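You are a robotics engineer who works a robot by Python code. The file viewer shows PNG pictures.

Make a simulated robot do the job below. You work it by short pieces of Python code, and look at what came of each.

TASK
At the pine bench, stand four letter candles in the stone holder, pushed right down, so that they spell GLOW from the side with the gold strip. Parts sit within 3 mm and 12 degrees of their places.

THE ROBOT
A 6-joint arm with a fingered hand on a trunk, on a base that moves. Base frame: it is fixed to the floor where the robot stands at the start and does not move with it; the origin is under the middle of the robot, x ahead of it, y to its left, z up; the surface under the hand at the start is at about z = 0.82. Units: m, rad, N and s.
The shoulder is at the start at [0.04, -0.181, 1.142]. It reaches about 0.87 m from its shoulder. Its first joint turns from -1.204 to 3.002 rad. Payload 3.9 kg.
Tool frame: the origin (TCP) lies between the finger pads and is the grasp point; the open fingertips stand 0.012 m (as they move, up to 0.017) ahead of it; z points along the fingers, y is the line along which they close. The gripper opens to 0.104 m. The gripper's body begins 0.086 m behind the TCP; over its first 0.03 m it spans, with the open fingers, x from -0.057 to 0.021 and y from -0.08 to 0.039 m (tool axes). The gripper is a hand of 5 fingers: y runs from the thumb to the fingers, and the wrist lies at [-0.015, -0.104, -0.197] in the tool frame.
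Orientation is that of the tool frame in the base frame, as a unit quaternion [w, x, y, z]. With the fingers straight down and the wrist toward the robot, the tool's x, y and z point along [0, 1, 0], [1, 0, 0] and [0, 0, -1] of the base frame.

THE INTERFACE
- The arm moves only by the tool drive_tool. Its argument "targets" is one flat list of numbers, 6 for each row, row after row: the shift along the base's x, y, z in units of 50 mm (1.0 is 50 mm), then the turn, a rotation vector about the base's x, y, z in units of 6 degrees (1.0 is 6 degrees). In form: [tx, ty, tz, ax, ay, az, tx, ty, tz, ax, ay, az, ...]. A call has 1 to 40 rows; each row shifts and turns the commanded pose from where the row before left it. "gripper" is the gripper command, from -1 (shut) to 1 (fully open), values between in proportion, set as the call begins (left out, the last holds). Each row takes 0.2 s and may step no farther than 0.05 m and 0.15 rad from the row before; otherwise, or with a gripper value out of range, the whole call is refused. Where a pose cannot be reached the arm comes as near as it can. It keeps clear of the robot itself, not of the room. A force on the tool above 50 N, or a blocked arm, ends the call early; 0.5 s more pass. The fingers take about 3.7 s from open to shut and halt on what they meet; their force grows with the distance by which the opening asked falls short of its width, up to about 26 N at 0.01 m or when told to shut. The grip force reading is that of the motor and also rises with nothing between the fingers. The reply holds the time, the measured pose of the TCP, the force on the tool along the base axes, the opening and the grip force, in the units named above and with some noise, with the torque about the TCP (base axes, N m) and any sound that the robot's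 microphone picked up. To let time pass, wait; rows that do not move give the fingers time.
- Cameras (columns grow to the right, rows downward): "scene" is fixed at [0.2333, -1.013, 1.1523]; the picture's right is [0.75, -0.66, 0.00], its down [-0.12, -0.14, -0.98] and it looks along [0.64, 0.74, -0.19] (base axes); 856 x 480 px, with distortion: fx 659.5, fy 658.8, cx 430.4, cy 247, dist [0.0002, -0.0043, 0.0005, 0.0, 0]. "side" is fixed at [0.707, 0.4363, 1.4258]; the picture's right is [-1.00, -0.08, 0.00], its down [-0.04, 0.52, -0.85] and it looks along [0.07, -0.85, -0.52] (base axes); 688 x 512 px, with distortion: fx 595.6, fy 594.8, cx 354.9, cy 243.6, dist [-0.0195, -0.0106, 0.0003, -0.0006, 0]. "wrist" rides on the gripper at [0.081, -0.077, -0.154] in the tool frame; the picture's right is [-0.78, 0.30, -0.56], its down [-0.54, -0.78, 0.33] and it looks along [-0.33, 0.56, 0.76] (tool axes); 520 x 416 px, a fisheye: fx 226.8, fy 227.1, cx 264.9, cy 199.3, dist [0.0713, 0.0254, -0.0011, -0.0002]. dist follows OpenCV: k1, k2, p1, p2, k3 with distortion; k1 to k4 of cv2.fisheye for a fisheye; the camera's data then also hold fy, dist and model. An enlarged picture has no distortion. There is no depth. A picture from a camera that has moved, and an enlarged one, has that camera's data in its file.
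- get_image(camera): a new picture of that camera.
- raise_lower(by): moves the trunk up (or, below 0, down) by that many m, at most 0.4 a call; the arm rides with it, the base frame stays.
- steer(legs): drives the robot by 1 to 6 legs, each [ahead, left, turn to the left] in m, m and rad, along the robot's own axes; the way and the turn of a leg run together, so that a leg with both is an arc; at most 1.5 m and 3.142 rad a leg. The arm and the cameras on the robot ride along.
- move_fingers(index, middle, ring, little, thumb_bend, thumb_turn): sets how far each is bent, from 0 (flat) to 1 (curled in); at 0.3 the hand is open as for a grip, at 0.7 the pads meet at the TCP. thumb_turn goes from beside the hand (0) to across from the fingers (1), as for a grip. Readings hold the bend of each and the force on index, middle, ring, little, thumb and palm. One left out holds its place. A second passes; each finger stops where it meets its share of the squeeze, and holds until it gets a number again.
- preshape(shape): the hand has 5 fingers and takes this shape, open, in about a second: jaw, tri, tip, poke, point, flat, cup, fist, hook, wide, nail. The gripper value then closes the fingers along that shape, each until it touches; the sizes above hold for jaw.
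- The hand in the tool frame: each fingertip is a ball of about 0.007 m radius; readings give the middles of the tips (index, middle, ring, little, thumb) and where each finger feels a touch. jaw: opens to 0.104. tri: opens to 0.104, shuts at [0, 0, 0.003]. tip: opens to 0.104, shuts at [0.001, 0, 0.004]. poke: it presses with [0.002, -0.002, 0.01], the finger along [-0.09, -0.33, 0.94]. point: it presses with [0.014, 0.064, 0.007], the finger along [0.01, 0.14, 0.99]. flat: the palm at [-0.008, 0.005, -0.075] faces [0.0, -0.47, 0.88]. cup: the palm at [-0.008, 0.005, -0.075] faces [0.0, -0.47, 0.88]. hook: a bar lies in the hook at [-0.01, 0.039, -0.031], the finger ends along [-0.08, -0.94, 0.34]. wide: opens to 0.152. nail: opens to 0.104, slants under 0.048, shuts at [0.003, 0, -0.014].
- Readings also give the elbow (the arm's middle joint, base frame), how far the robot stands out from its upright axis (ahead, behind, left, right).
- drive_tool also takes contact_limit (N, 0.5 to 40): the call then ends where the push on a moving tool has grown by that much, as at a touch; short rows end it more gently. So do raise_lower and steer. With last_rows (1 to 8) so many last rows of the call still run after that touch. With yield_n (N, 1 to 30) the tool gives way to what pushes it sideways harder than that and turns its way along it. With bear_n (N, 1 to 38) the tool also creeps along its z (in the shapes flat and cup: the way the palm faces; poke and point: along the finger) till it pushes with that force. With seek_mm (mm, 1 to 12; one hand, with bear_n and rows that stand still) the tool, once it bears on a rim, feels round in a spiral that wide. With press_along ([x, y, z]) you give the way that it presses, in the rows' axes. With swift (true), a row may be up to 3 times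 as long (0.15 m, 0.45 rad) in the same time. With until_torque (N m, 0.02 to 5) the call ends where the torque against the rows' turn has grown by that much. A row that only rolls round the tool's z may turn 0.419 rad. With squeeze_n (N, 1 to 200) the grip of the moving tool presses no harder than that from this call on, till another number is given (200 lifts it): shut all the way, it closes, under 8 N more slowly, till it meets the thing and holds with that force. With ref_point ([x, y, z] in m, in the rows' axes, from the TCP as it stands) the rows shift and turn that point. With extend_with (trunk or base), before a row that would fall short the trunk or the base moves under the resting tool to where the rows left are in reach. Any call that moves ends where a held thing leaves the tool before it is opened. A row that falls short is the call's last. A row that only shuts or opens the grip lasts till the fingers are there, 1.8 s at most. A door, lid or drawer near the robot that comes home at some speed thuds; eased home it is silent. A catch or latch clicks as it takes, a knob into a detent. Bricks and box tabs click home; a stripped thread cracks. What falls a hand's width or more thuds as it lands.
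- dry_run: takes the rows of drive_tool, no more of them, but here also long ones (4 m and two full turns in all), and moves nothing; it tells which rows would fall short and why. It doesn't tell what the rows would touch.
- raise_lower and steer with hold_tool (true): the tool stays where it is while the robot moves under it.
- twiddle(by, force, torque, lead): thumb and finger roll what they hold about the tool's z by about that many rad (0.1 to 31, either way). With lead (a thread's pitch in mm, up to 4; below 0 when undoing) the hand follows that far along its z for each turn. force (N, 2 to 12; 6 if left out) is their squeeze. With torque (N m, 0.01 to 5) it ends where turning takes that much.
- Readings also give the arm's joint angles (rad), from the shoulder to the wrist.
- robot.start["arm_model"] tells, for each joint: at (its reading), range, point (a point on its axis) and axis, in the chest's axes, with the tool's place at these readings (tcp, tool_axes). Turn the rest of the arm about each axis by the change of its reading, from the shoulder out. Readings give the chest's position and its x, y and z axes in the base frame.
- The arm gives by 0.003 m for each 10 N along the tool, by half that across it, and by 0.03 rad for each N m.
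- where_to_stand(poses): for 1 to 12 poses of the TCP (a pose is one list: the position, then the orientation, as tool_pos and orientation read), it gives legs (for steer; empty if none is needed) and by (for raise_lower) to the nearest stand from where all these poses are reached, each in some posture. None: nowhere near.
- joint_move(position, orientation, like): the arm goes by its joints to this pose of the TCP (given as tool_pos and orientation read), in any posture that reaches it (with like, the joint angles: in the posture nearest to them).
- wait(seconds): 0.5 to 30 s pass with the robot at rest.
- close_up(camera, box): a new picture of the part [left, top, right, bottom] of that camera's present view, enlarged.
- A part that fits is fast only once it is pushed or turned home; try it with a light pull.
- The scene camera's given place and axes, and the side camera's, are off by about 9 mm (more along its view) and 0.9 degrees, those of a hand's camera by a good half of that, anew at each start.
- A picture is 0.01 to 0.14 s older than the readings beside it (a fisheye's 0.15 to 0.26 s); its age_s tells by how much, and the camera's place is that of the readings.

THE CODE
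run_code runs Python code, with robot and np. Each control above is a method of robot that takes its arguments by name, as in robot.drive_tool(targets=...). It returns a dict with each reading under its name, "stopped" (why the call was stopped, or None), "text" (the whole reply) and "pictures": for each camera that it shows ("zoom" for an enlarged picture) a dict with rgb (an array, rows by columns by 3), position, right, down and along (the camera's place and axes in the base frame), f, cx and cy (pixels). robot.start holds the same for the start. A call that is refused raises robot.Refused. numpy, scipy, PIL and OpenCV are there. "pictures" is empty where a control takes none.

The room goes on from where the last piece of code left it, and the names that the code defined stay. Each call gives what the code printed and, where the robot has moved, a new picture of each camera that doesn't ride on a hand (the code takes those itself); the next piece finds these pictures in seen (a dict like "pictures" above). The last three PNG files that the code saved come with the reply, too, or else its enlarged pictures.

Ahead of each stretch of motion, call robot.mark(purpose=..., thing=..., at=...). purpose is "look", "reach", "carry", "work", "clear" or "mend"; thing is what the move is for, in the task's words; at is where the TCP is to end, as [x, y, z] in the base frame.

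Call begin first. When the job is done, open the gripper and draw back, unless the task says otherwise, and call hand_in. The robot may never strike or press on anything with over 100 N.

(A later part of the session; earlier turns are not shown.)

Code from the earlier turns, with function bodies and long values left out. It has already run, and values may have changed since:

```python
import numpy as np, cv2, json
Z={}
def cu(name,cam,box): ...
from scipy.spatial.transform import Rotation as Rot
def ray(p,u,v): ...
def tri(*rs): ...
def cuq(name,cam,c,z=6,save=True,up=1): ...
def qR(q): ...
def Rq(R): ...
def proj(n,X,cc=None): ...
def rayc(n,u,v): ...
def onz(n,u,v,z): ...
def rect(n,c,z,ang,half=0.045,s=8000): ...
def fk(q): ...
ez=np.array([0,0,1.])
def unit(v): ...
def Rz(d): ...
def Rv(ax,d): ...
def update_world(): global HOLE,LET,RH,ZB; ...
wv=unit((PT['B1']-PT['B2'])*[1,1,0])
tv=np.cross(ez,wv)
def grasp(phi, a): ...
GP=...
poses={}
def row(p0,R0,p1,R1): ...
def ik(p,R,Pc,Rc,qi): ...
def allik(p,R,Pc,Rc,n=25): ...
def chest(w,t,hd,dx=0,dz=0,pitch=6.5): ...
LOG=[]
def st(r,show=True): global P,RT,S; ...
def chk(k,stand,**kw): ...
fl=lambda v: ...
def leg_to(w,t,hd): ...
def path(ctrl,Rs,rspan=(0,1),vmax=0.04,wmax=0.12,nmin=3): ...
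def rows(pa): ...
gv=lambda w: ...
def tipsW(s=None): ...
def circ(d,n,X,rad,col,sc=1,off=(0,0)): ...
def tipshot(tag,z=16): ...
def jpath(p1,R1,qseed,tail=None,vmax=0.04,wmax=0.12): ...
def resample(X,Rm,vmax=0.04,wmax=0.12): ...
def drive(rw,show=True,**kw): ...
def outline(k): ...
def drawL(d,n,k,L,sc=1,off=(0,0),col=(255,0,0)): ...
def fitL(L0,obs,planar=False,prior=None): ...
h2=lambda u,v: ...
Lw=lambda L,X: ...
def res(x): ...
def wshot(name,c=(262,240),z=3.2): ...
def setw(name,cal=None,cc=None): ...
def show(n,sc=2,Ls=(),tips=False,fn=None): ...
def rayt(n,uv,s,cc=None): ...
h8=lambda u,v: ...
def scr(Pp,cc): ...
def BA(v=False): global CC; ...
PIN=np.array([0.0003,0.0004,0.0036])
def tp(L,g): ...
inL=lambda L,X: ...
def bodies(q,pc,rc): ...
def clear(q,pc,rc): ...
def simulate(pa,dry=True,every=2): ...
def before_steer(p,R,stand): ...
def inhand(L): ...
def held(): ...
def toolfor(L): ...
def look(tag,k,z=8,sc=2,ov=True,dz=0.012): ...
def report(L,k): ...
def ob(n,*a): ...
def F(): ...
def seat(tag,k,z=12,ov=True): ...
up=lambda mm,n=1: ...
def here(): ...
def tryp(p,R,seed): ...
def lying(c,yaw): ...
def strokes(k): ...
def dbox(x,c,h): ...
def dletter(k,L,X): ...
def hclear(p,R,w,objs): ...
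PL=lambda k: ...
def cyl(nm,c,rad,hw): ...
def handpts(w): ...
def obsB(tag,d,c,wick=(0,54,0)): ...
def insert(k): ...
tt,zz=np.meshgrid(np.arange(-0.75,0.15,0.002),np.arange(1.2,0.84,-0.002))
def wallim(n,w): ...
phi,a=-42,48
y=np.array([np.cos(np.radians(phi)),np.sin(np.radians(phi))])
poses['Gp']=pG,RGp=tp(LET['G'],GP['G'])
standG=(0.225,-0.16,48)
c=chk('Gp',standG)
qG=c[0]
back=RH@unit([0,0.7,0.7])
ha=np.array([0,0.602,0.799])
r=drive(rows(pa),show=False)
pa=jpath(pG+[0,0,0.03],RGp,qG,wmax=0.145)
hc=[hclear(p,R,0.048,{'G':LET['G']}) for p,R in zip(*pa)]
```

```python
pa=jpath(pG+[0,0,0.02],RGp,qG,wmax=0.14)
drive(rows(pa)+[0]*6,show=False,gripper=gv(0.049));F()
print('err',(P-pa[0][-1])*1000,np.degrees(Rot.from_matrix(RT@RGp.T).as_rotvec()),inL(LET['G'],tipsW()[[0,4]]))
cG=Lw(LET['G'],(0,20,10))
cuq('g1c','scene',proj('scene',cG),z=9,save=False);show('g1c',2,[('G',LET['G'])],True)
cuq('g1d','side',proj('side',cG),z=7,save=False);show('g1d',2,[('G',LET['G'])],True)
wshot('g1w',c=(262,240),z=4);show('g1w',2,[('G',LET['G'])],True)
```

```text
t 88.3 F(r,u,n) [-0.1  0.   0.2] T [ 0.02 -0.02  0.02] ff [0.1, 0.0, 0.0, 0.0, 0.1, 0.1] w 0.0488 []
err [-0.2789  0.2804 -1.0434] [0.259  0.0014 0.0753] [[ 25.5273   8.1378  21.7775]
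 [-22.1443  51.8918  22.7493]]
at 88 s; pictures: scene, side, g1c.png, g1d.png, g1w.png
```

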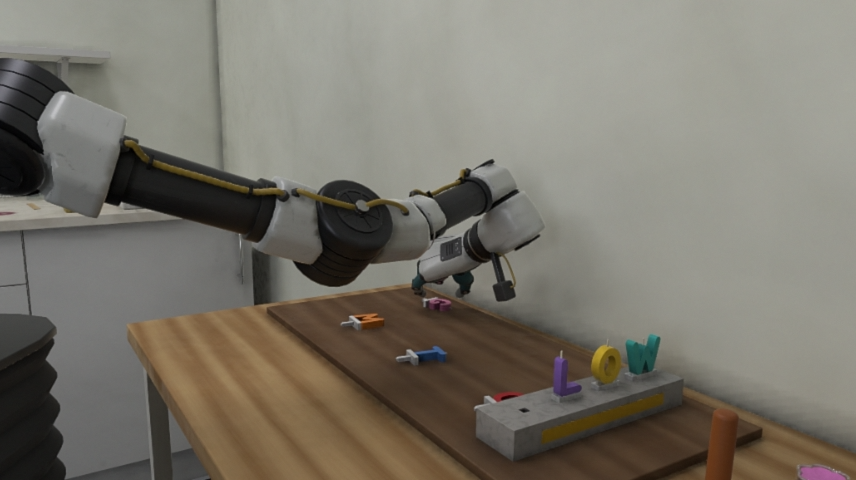

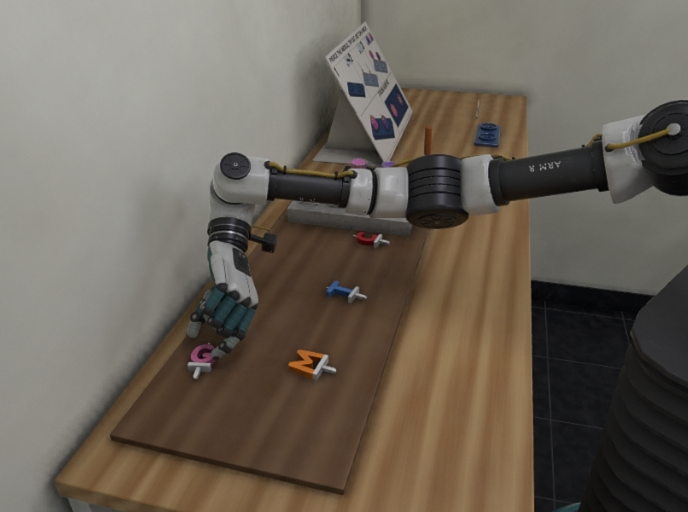

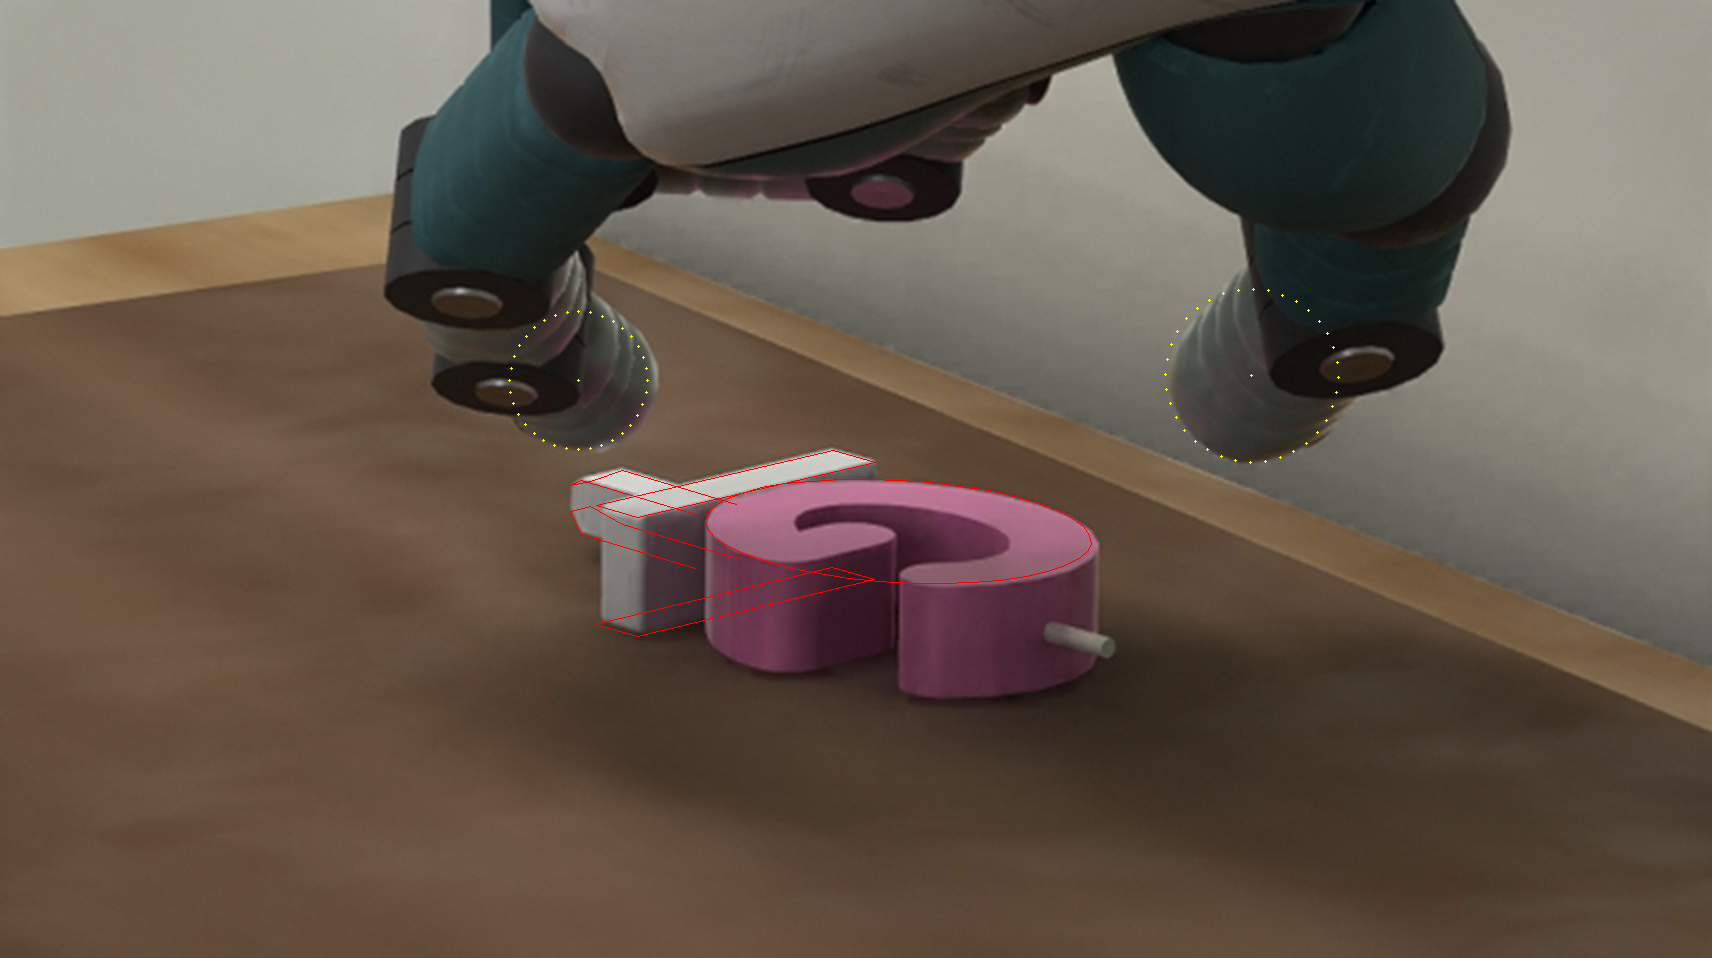

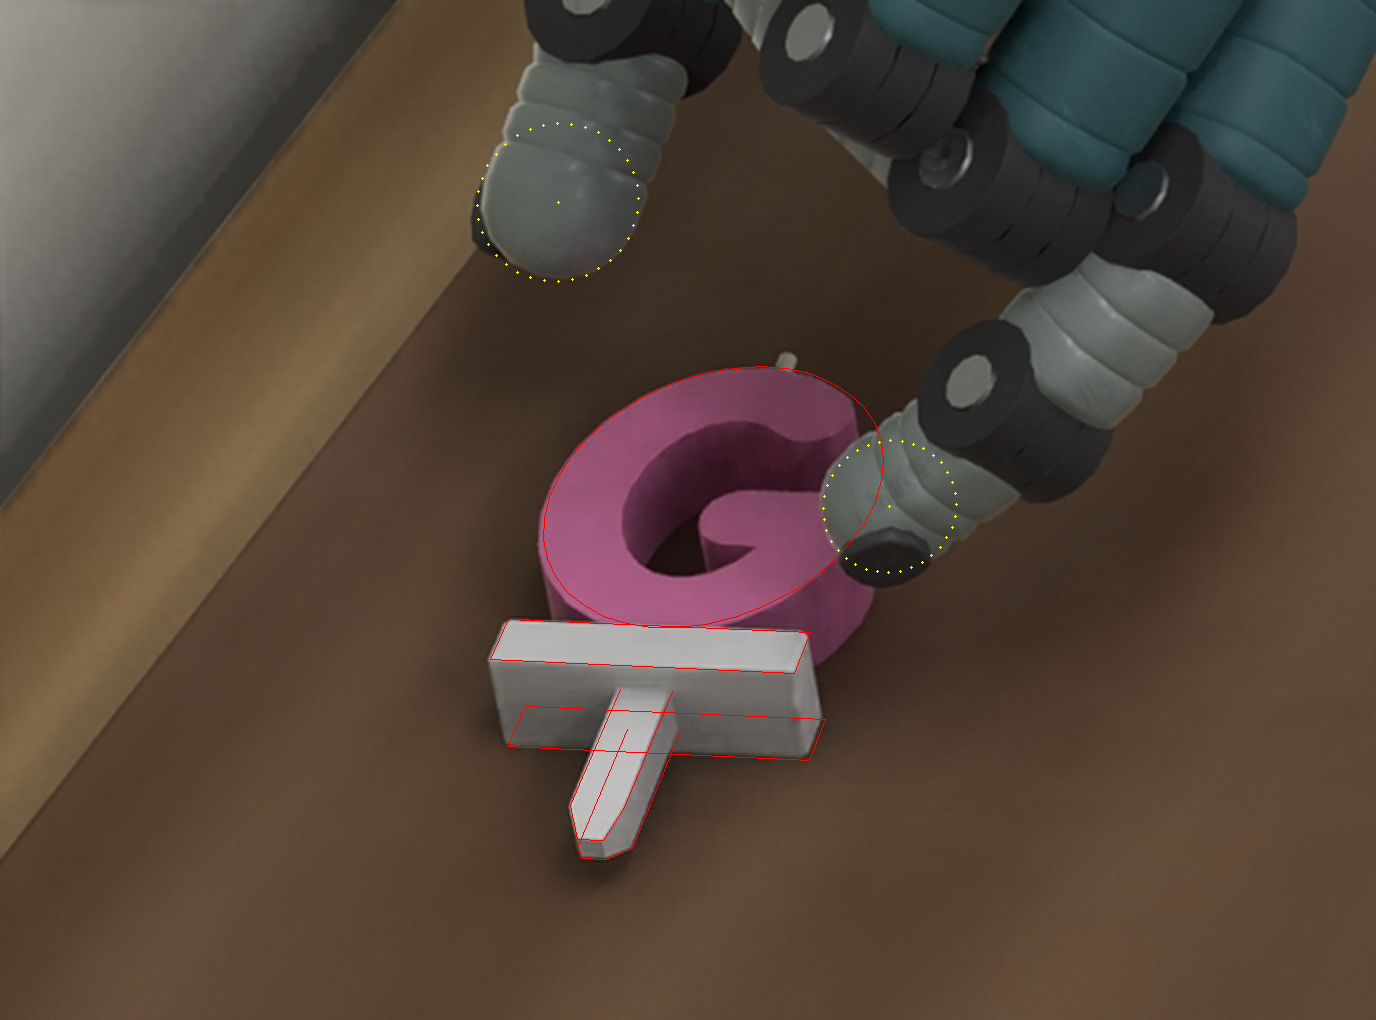

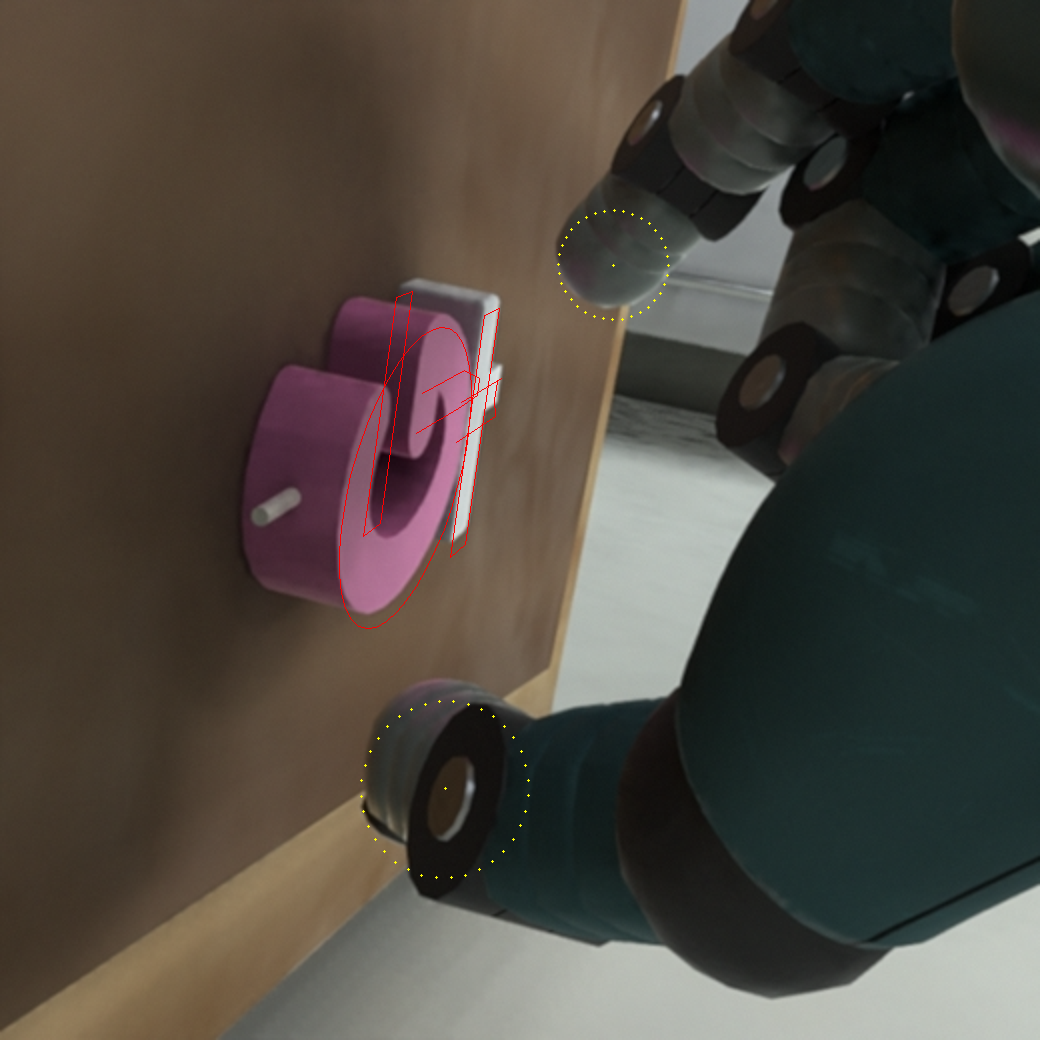

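```python
tgt=P+LET['G'][1]@[-0.0008,-0.0009,-0.0193]
pa=path([P,tgt+[0,0,0.008],tgt],[RT,RGp],vmax=0.008)
drive(rows(pa)+[0]*6,show=False,contact_limit=3);F();T=inL(LET['G'],tipsW()[[0,4]]);print(T)
if T[:,2].max()<5.5 and not S['stopped']:
    drive([0]*6,gripper=-1,squeeze_n=12,show=False);F();print(inL(LET['G'],tipsW()[[0,4]]),S['text'].split('touch:')[-1].split('\n')[0])
cG=Lw(LET['G'],(0,20,5))
cuq('g2c','scene',proj('scene',cG),z=9,save=False);show('g2c',2,[('G',LET['G'])],True)
cuq('g2d','side',proj('side',cG),z=8,save=False);show('g2d',2,[('G',LET['G'])],True)
```

```text
t 89.7 F(r,u,n) [0.  0.  0.2] T [-0.02  0.03  0.01] ff [0.0, 0.0, 0.0, 0.1, 0.1, 0.0] w 0.0488 []
[[ 23.3901   7.3803   4.5682]
 [-24.2226  51.1885   5.9156]]
at 90 s; pictures: scene, side, g2c.png, g2d.png
```

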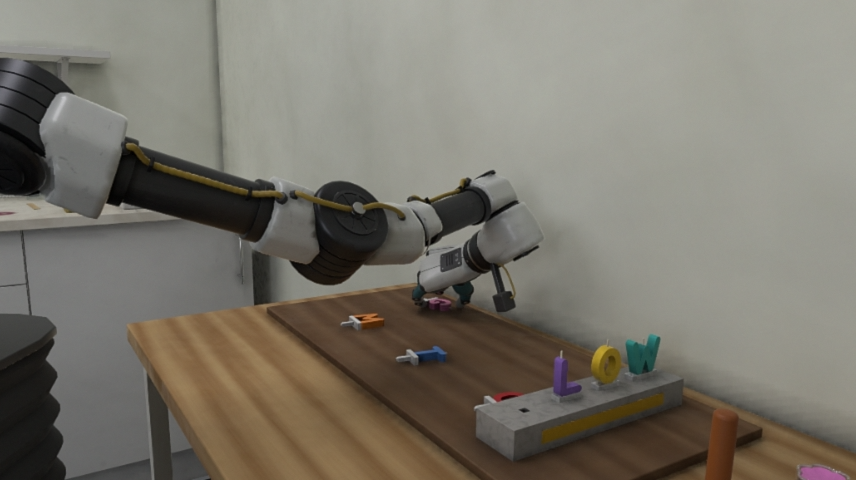

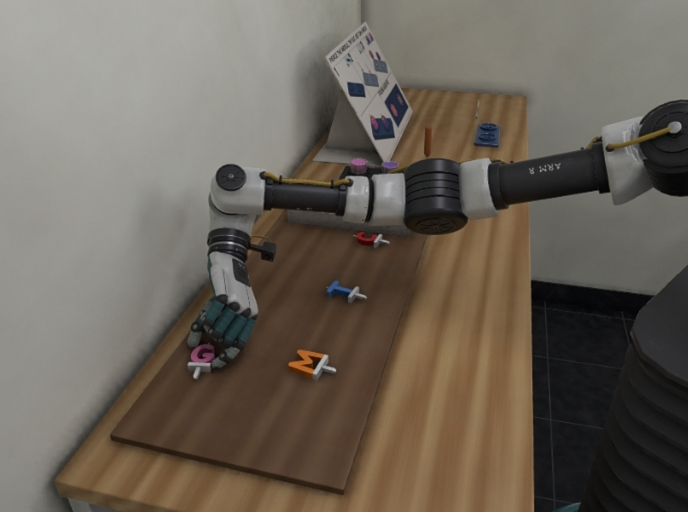

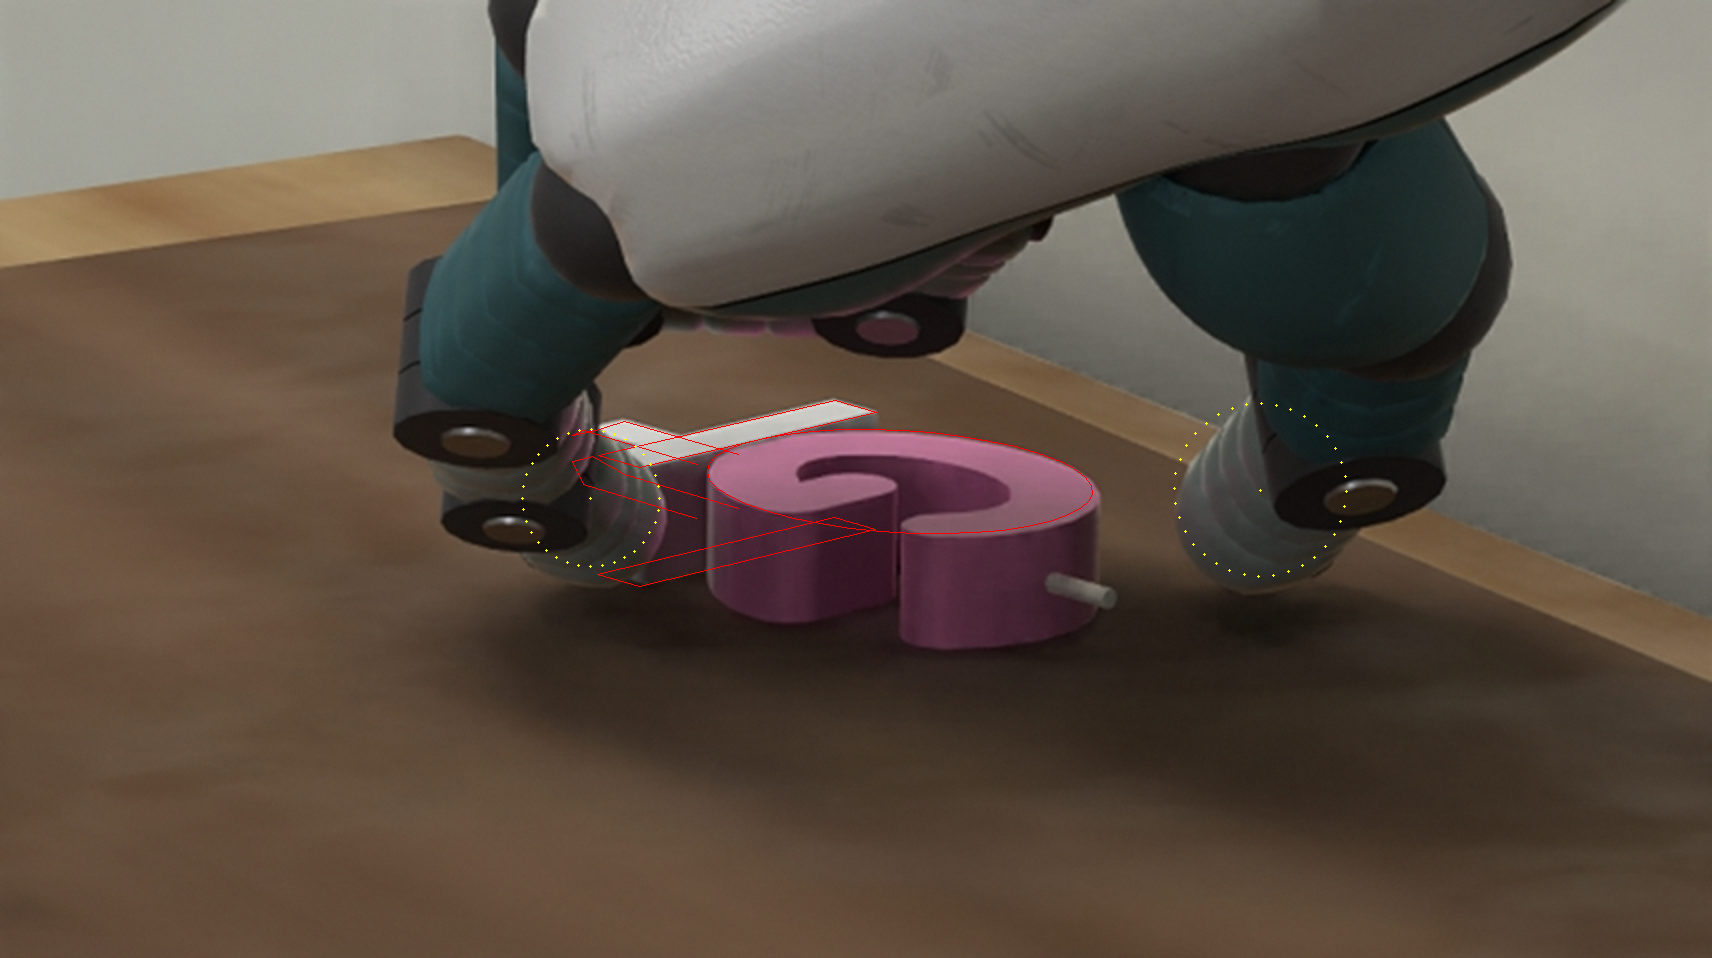

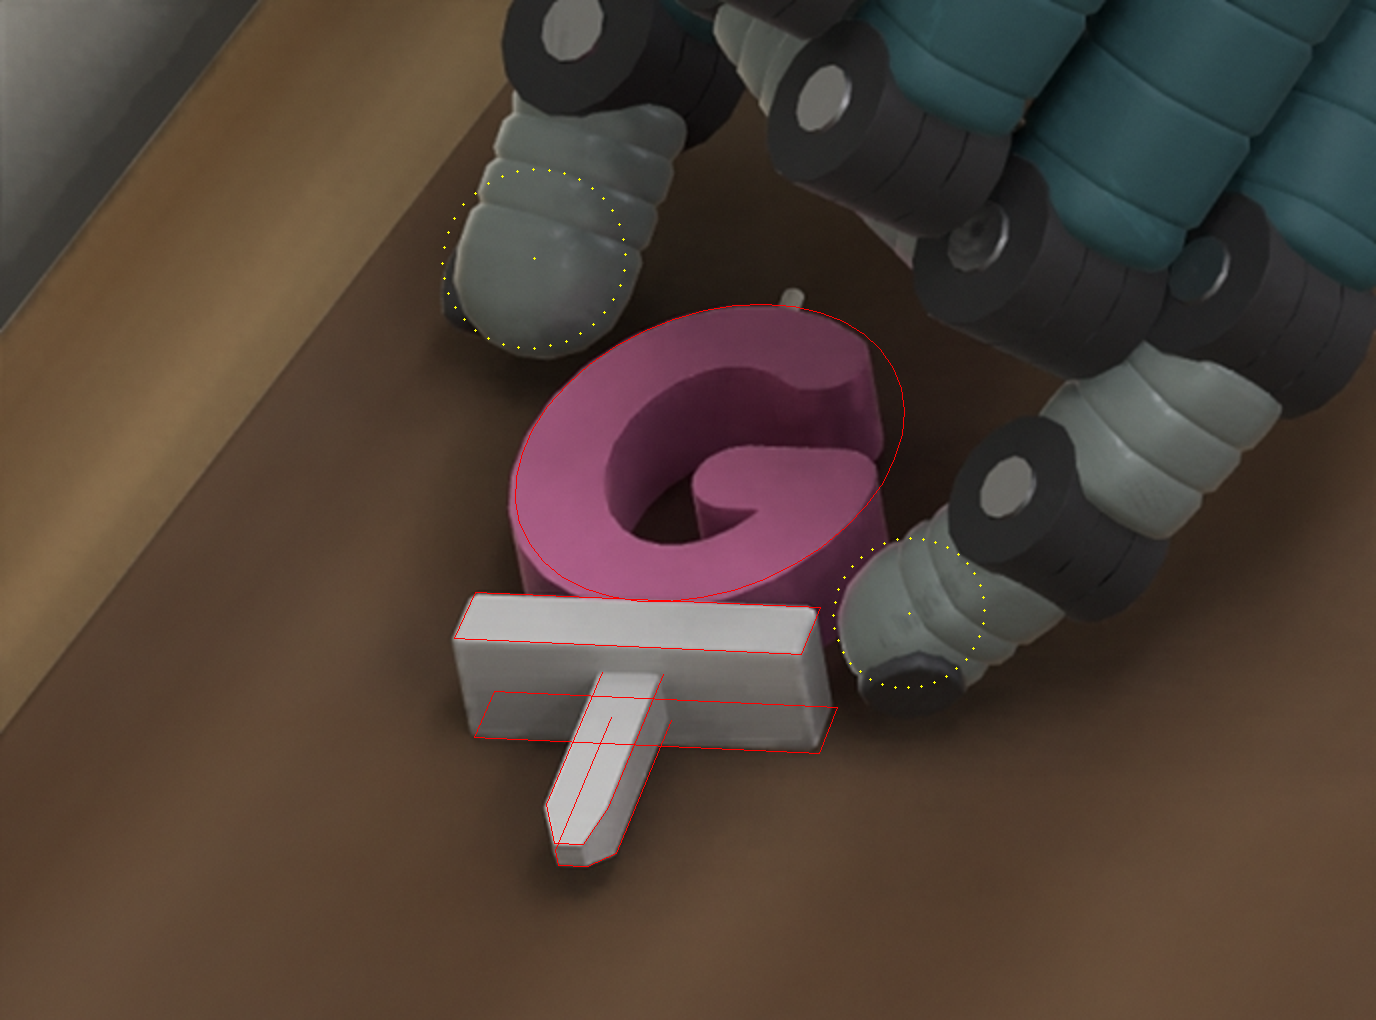

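```python
drive(row(P,RT,P+LET['G'][1]@[0.0003,0.0003,-0.0006],RT)+[0]*6*5,gripper=-1,squeeze_n=12,show=False);F();print(inL(LET['G'],tipsW()[[0,4]]),S['text'].split('touch:')[-1].split('\n')[0])
cuq('g3c','scene',proj('scene',cG),z=9,save=False);show('g3c',2,[('G',LET['G'])])
cuq('g3d','side',proj('side',cG),z=8,save=False);show('g3d',2,[('G',LET['G'])])
```

```text
STOPPED stopped in row 6: the held thing left the tool; the commanded pose is now the measured one
t 91.8 F(r,u,n) [0.2 0.  0.1] T [-0.02 -0.01  0.01] ff [1.2, 0.0, 0.0, 0.1, 1.4, 0.0] w 0.0101 ['stopped in row 6: the held thing left the tool; the commanded pose is now the measured one']
[[ 10.9019  19.7713   2.2804]
 [-10.1294  39.4495   3.5372]]  [[-0.0004, 0.0085, 0.0062], -, -, -, [0.0, -0.0086, 0.0053]]
at 92 s; pictures: scene, side, g3c.png, g3d.png
```

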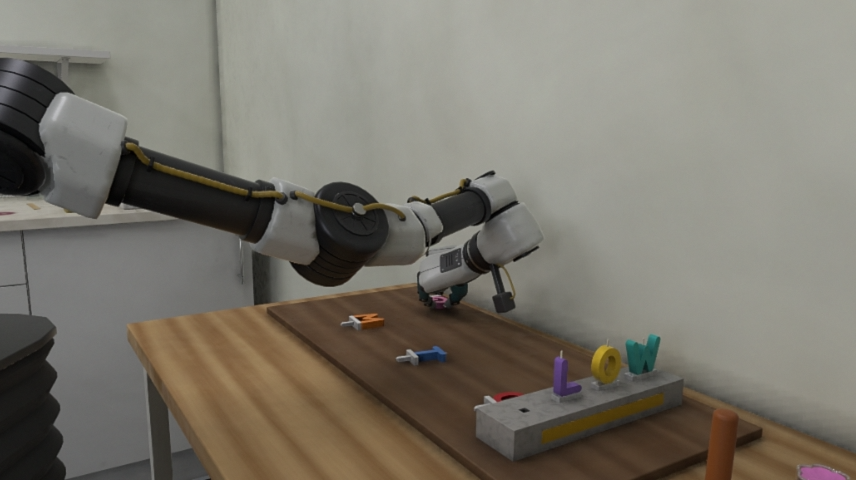

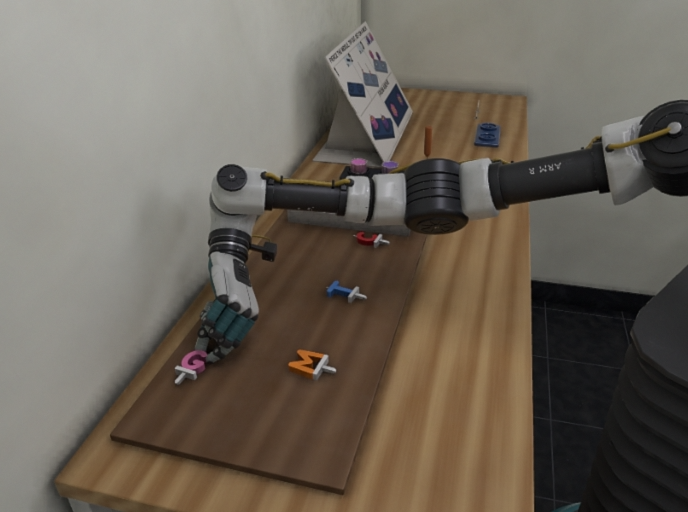

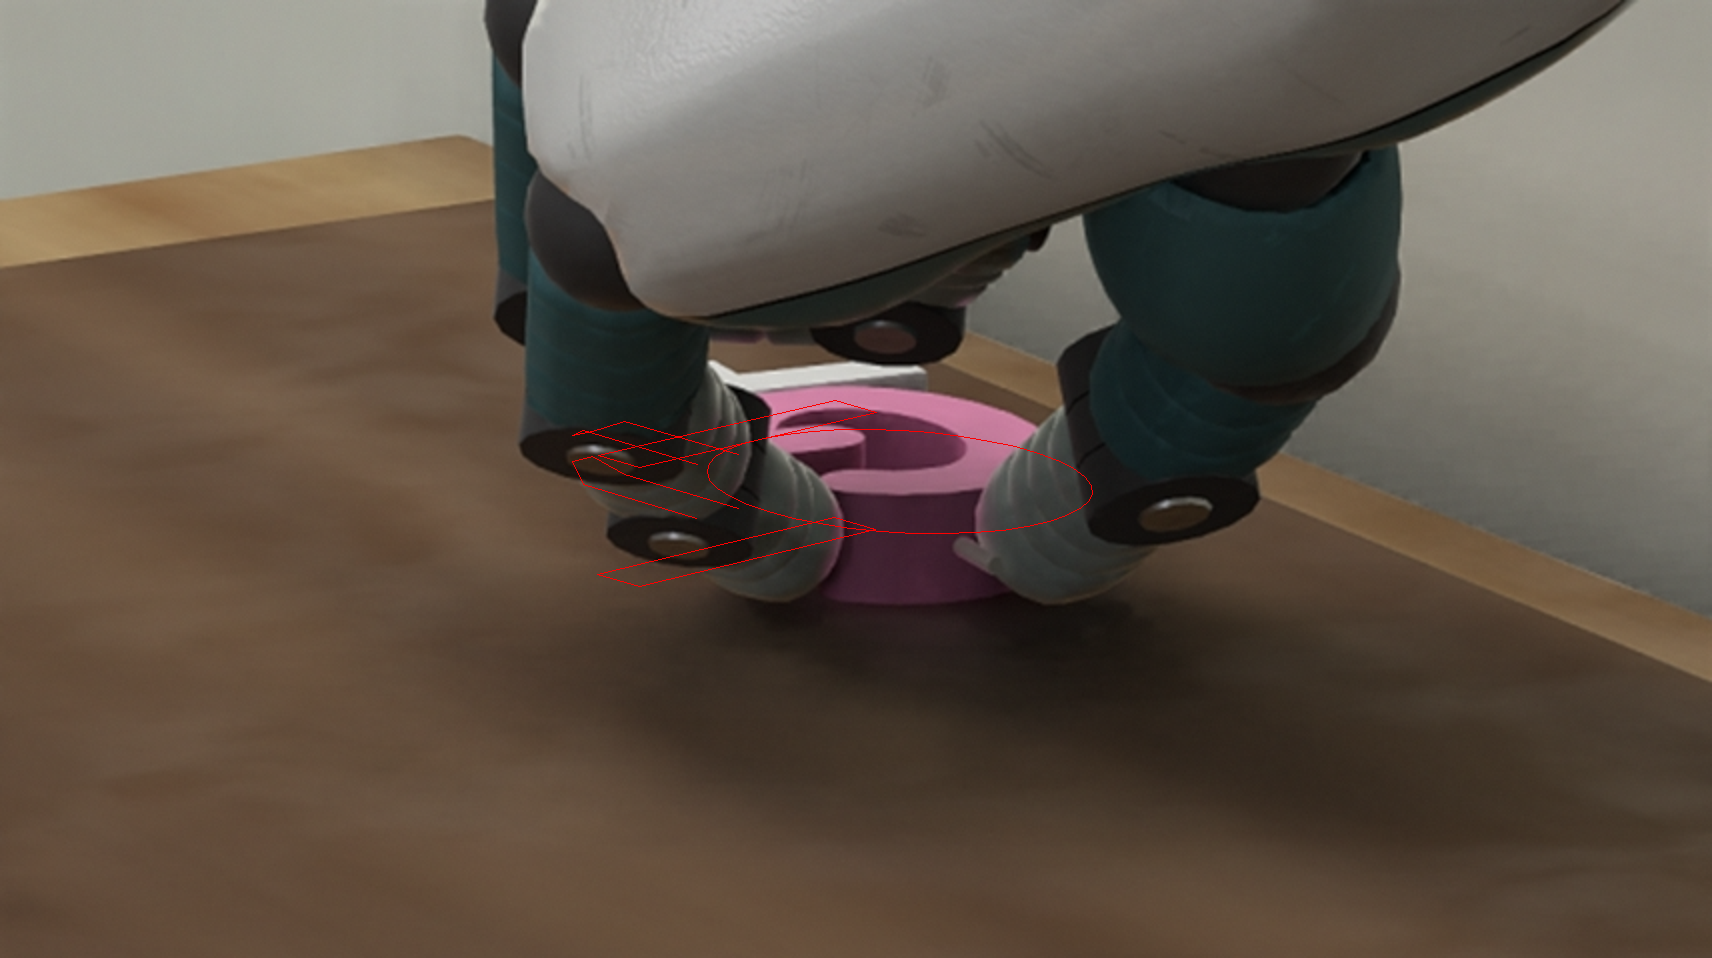

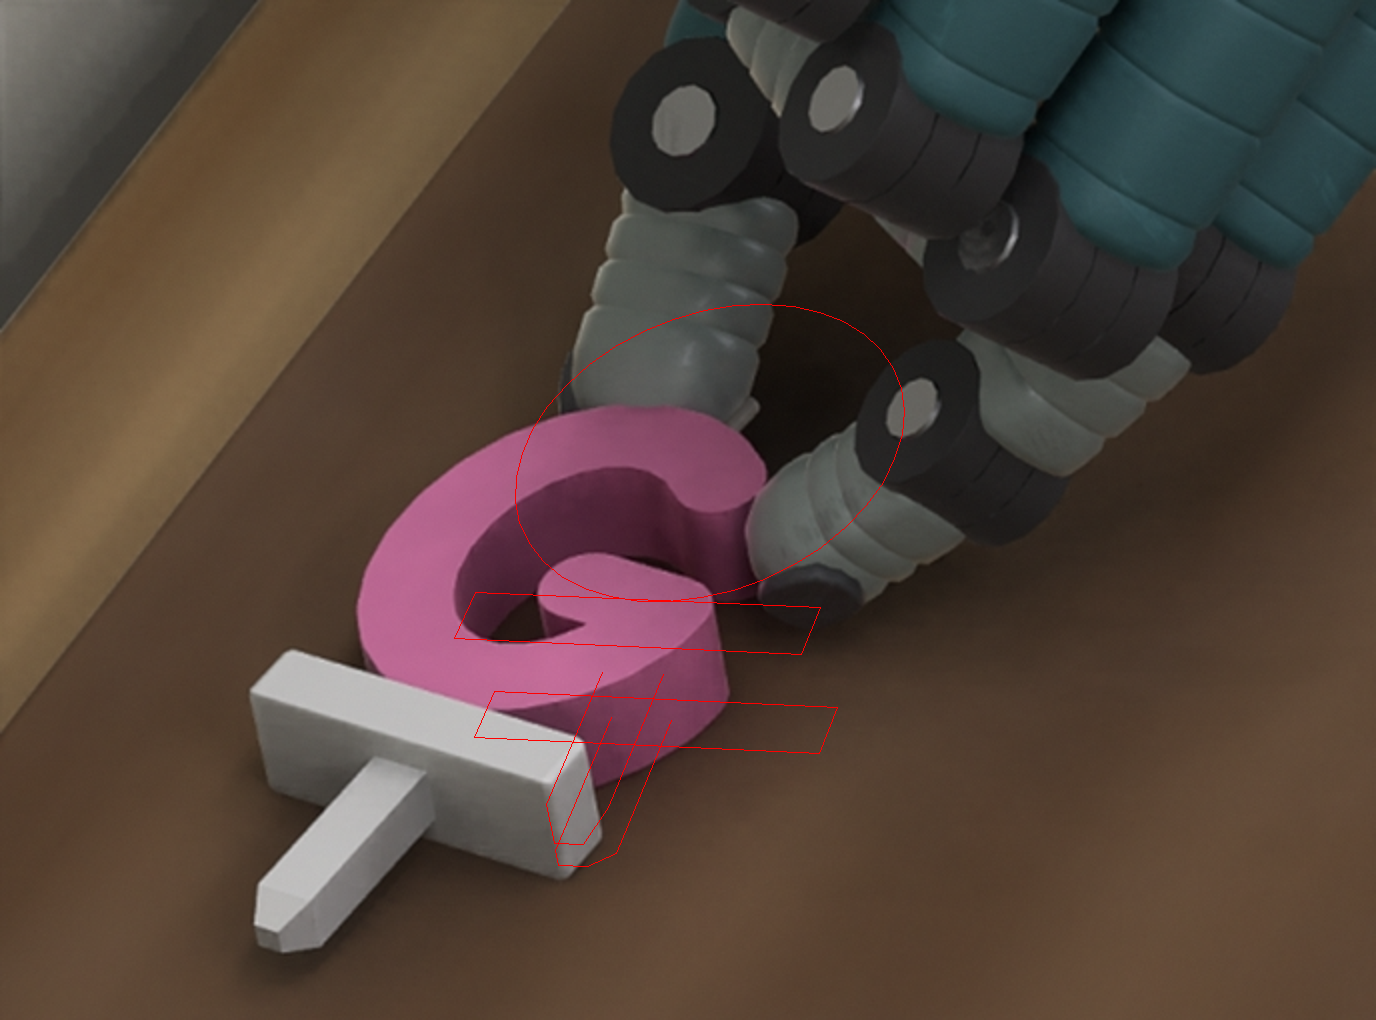

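```python
Gold=LET['G']
o=ob('g3d',((-15.8,0,6),(249,690)),((-15.8,6,6),(291,648)),((15.8,0,6),(547,787)),((15.8,6,6),(586,738)),((15.8,0,-6),(565,881)),((-15.8,0,-6),(270,788)),((0,-20,0),(269,937)))
Gn=fitL(Gold,o,planar=True)
print(Gn, np.degrees(np.arctan2(Gn[1][1,0],Gn[1][0,0])))
print('ring centre',Lw(Gn,(-0.5,26,0)), 'w,t',Lw(Gn,(-0.5,26,0))@wv,Lw(Gn,(-0.5,26,0))@tv)
print('tips in L',[inL(Gn,x) for x in tipsW()[[0,4]]])
show('g3d',2,[('G',Gn)],True,fn='a');show('g3c',2,[('G',Gn)],True,fn='b')
```

```text
fit [ 0.0169  0.0129 -0.3188] res mm [-0.02 -0.04 -0.08 -0.18 -0.04 -0.32  0.07  0.1   0.1   0.27  0.03  0.13 -0.05  0.02]
(array([ 1.0015, -0.1544,  0.8372]), array([[-0.9551, -0.2962,  0.    ],
       [ 0.2962, -0.9551,  0.    ],
       [ 0.    ,  0.    ,  1.    ]])) 162.77008332126678
ring centre [ 0.9943 -0.1794  0.8372] w,t 1.010355809416127 -0.001989013064597821
tips in L [array([16.4471, 39.4835,  2.2804]), array([-9.6918, 51.5793,  3.5372])]
at 92 s; pictures: a.png, b.png
```

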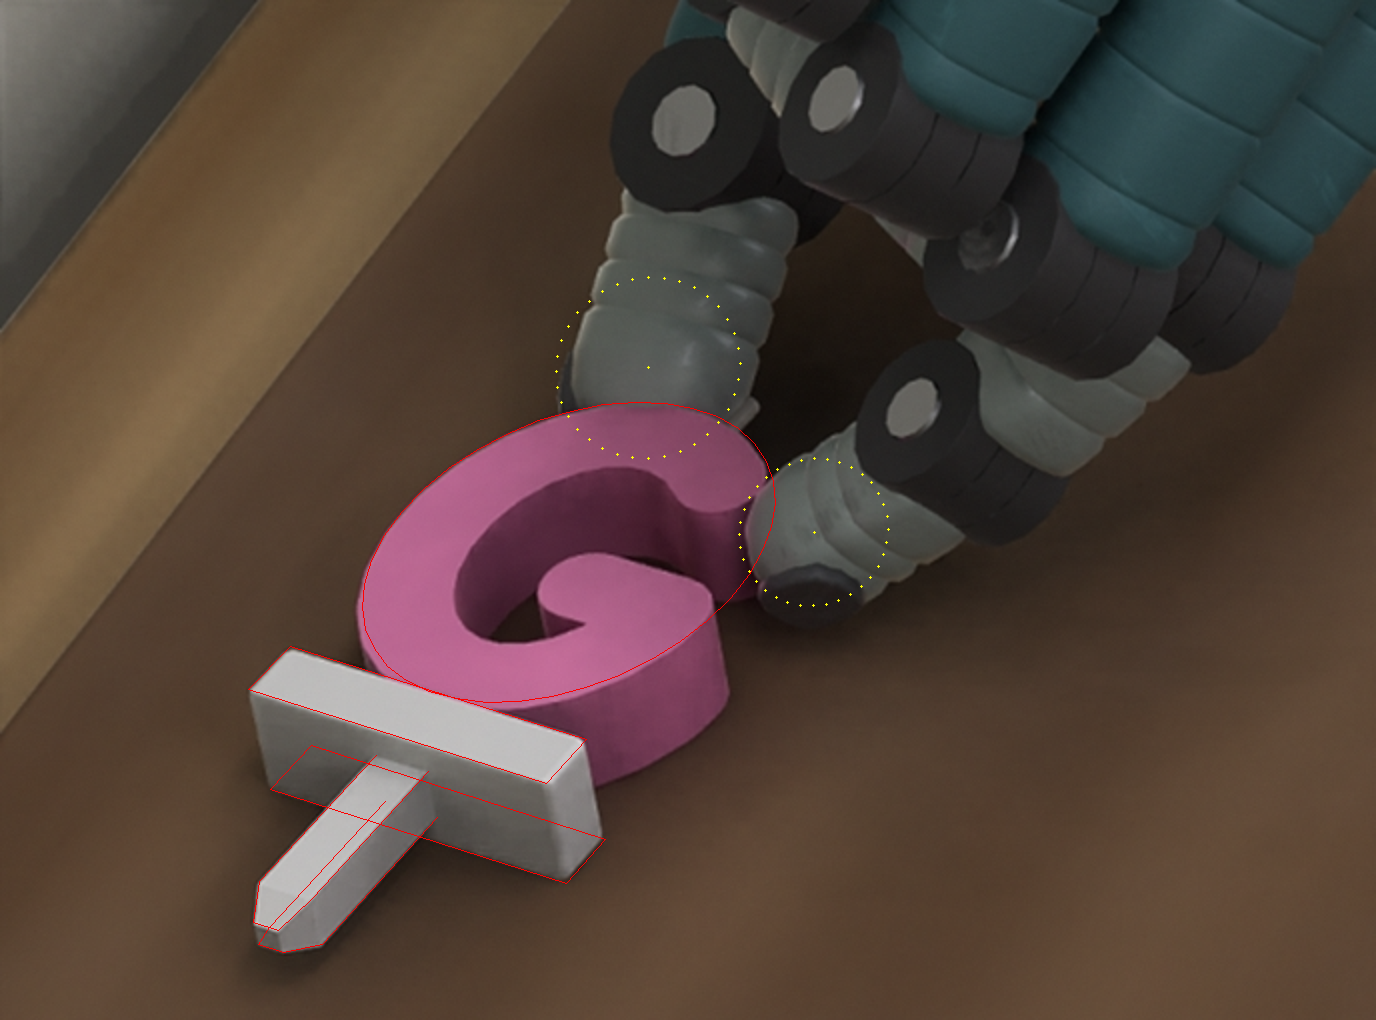

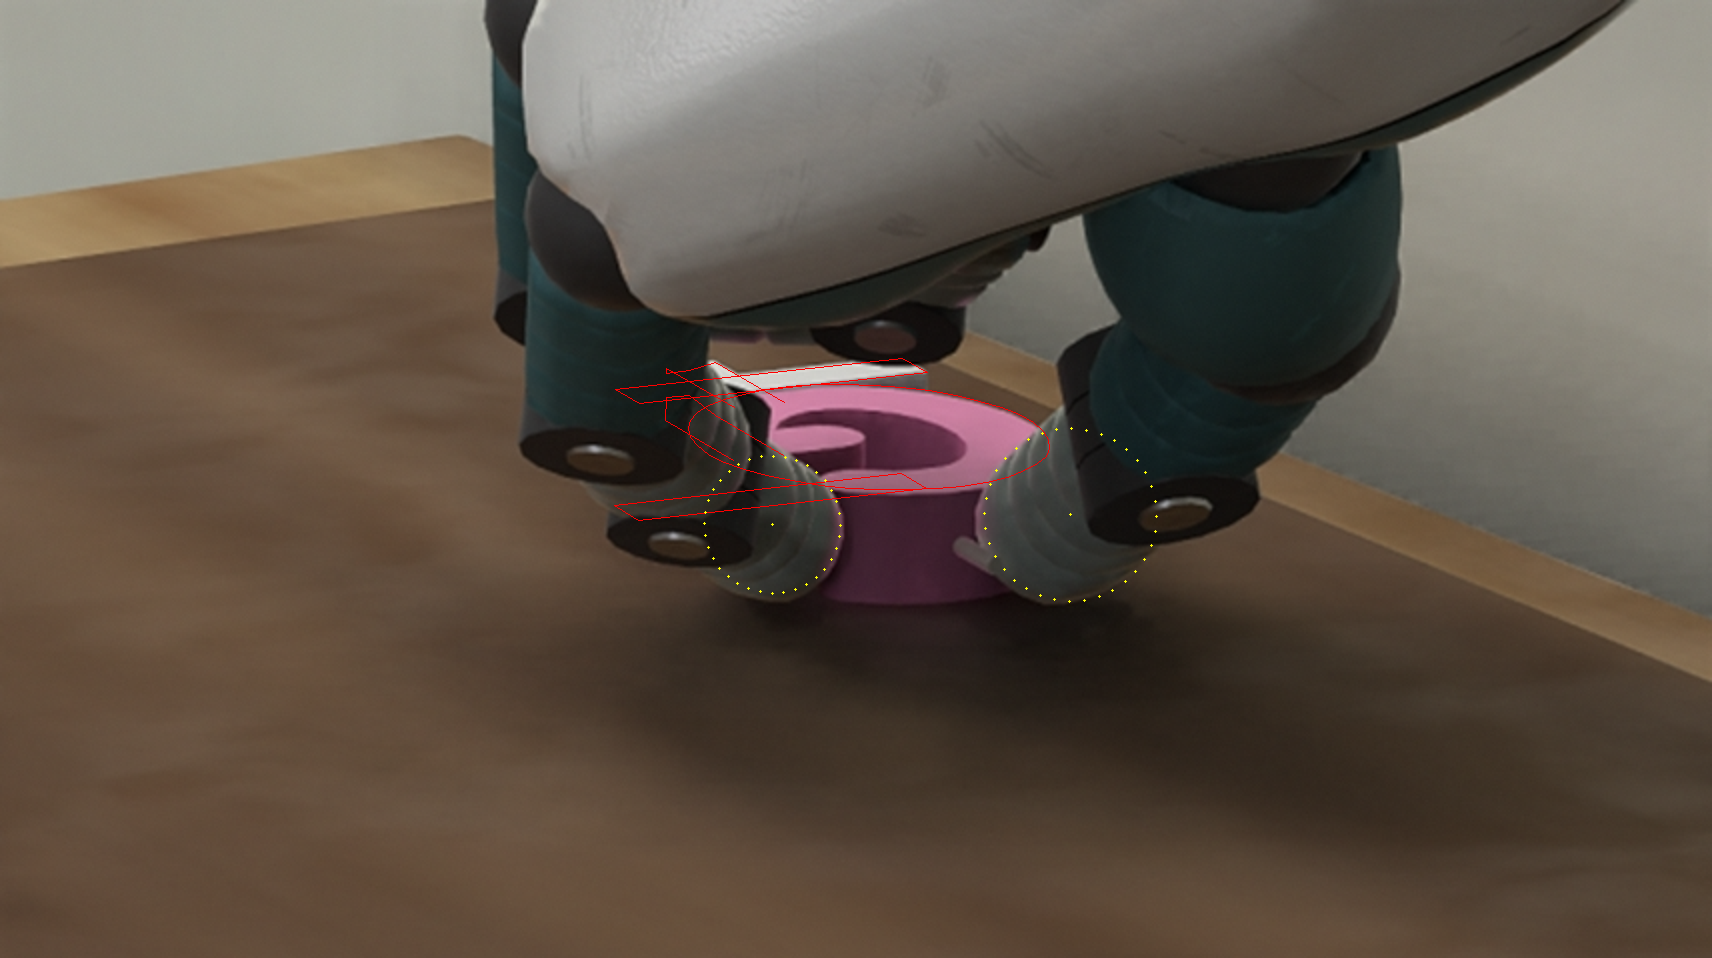

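```python
LET['G']=Gn
print('PIN',PIN, 'GP G',GP['G'][0])
for l in LOG[-5:]:
    T=np.array(l['fingertips'])@qR(l['orientation']).T+np.array(l['tool_pos'])
    print(l['t'],l['grip_width'],l['finger forces'],inL(Gold,T[0]).round(1),inL(Gold,T[4]).round(1),l['fingertips'][0],l['fingertips'][4])
qn=np.array(S['joint angles'])
print('now',tryp(P,RT,qn))
for phi in (-30,-24,-20,-15,-10):
    for a in (42,48,54):
        g=(np.array([-0.0005,0.0255,0.003]),grasp(phi,a))
        p,R=tp(Gn,g);pi,Ri=tp(PL('G'),g)
        print(phi,a,tryp(p,R,qn),hclear(p,R,0.049,{})['board'],hclear(pi,Ri,0.035,{'L':PL('L')}),hclear(pi,Ri,0.041,{'L':PL('L')})['L'])
```

```text
PIN [0.0003 0.0004 0.0036] GP G [np.float64(0.0018984359154219262), np.float64(0.029429004340879115), 0.003]
81.9 0.0236 [0.1, 0.0, 0.0, 0.1, 0.1, 0.0] [209.  466.7 139.7] [242.1 474.9 128.8] [-0.0007, 0.017, 0.0034] [0.0005, -0.0188, 0.0032]
84.4 0.0236 [0.0, 0.0, 0.1, 0.1, 0.0, 0.0] [ 37.2 -48.9 139.8] [ 54.3 -19.4 128.8] [-0.0007, 0.017, 0.0034] [0.0005, -0.0188, 0.0032]
88.3 0.0488 [0.1, 0.0, 0.0, 0.0, 0.1, 0.1] [25.5  8.1 21.8] [-22.1  51.9  22.7] [0.0005, 0.0318, 0.0038] [0.0001, -0.0329, 0.0025]
89.7 0.0488 [0.0, 0.0, 0.0, 0.1, 0.1, 0.0] [23.4  7.4  4.6] [-24.2  51.2   5.9] [0.0005, 0.0318, 0.0038] [0.0001, -0.0329, 0.0025]
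91.8 0.0101 [1.2, 0.0, 0.0, 0.1, 1.4, 0.0] [10.9 19.8  2.3] [-10.1  39.4   3.5] [0.0005, 0.0143, 0.004] [0.0, -0.0145, 0.0028]
now ([0.91, 0.96, 0.64, 1.61, -1.6, -2.53], {'wall': (0.013, 'wr'), 'bench': (0.033, 'cam')})
-30 42 ([0.92, 0.92, 0.72, 1.5, -1.53, -2.33], {'wall': (0.016, 'wr'), 'bench': (0.05, 'palm')}) (1.1, 'thumb') {'holder': (5.2, 'inail'), 'board': (34.8, 'little'), 'L': (4.4, 'iDIP')} (2.7, 'iDIP')
-30 48 ([0.78, 0.97, 0.83, 1.68, -1.43, -2.37], {'wall': (0.026, 'wr'), 'bench': (0.032, 'cam')}) (1.1, 'thumb') {'holder': (4.9, 'inail'), 'board': (36.6, 'inail'), 'L': (3.9, 'iDIP')} (2.2, 'iDIP')
-30 54 ([0.67, 1.01, 0.89, 1.83, -1.33, -2.45], {'wall': (0.035, 'wr'), 'bench': (0.012, 'cam')}) (1.1, 'thumb') {'holder': (4.6, 'inail'), 'board': (36.3, 'inail'), 'L': (2.7, 'index')} (1.8, 'iDIP')
-24 42 None (1.1, 'thumb') {'holder': (7.7, 'inail'), 'board': (36.6, 'little'), 'L': (4.2, 'iDIP')} (2.4, 'iDIP')
-24 48 None (1.1, 'thumb') {'holder': (7.4, 'inail'), 'board': (39.1, 'inail'), 'L': (3.8, 'iDIP')} (1.9, 'iDIP')
-24 54 ([0.95, 0.93, 0.57, 1.65, -1.54, -2.65], {'wall': (0.015, 'wr'), 'bench': (0.012, 'cam')}) (1.1, 'thumb') {'holder': (7.1, 'inail'), 'board': (38.8, 'inail'), 'L': (2.9, 'index')} (1.6, 'iDIP')
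-20 42 None (1.1, 'thumb') {'holder': (9.5, 'inail'), 'board': (37.8, 'little'), 'L': (4.2, 'iDIP')} (2.4, 'iDIP')
-20 48 None (1.1, 'thumb') {'holder': (9.2, 'inail'), 'board': (40.8, 'inail'), 'L': (3.9, 'iDIP')} (2.0, 'iDIP')
-20 54 None (1.1, 'thumb') {'holder': (8.8, 'inail'), 'board': (40.5, 'inail'), 'L': (3.1, 'index')} (1.9, 'iDIP')
-15 42 None (1.1, 'thumb') {'holder': (11.8, 'inail'), 'board': (39.4, 'little'), 'L': (4.5, 'iDIP')} (2.7, 'iDIP')
-15 48 None (1.1, 'thumb') {'holder': (11.4, 'inail'), 'board': (43.1, 'inail'), 'L': (4.3, 'iDIP')} (2.3, 'iDIP')
-15 54 None (1.1, 'thumb') {'holder': (11.1, 'inail'), 'board': (42.8, 'inail'), 'L': (3.7, 'index')} (2.2, 'iDIP')
-10 42 None (1.1, 'thumb') {'holder': (14.2, 'inail'), 'board': (41.0, 'little'), 'L': (5.2, 'iDIP')} (3.2, 'iDIP')
-10 48 None (1.1, 'thumb') {'holder': (13.8, 'inail'), 'board': (45.5, 'inail'), 'L': (4.9, 'iDIP')} (2.9, 'iDIP')
-10 54 None (1.1, 'thumb') {'holder': (13.5, 'inail'), 'board': (45.1, 'inail'), 'L': (4.4, 'index')} (2.9, 'iDIP')
at 92 s; pictures: none, as the robot has not moved
```

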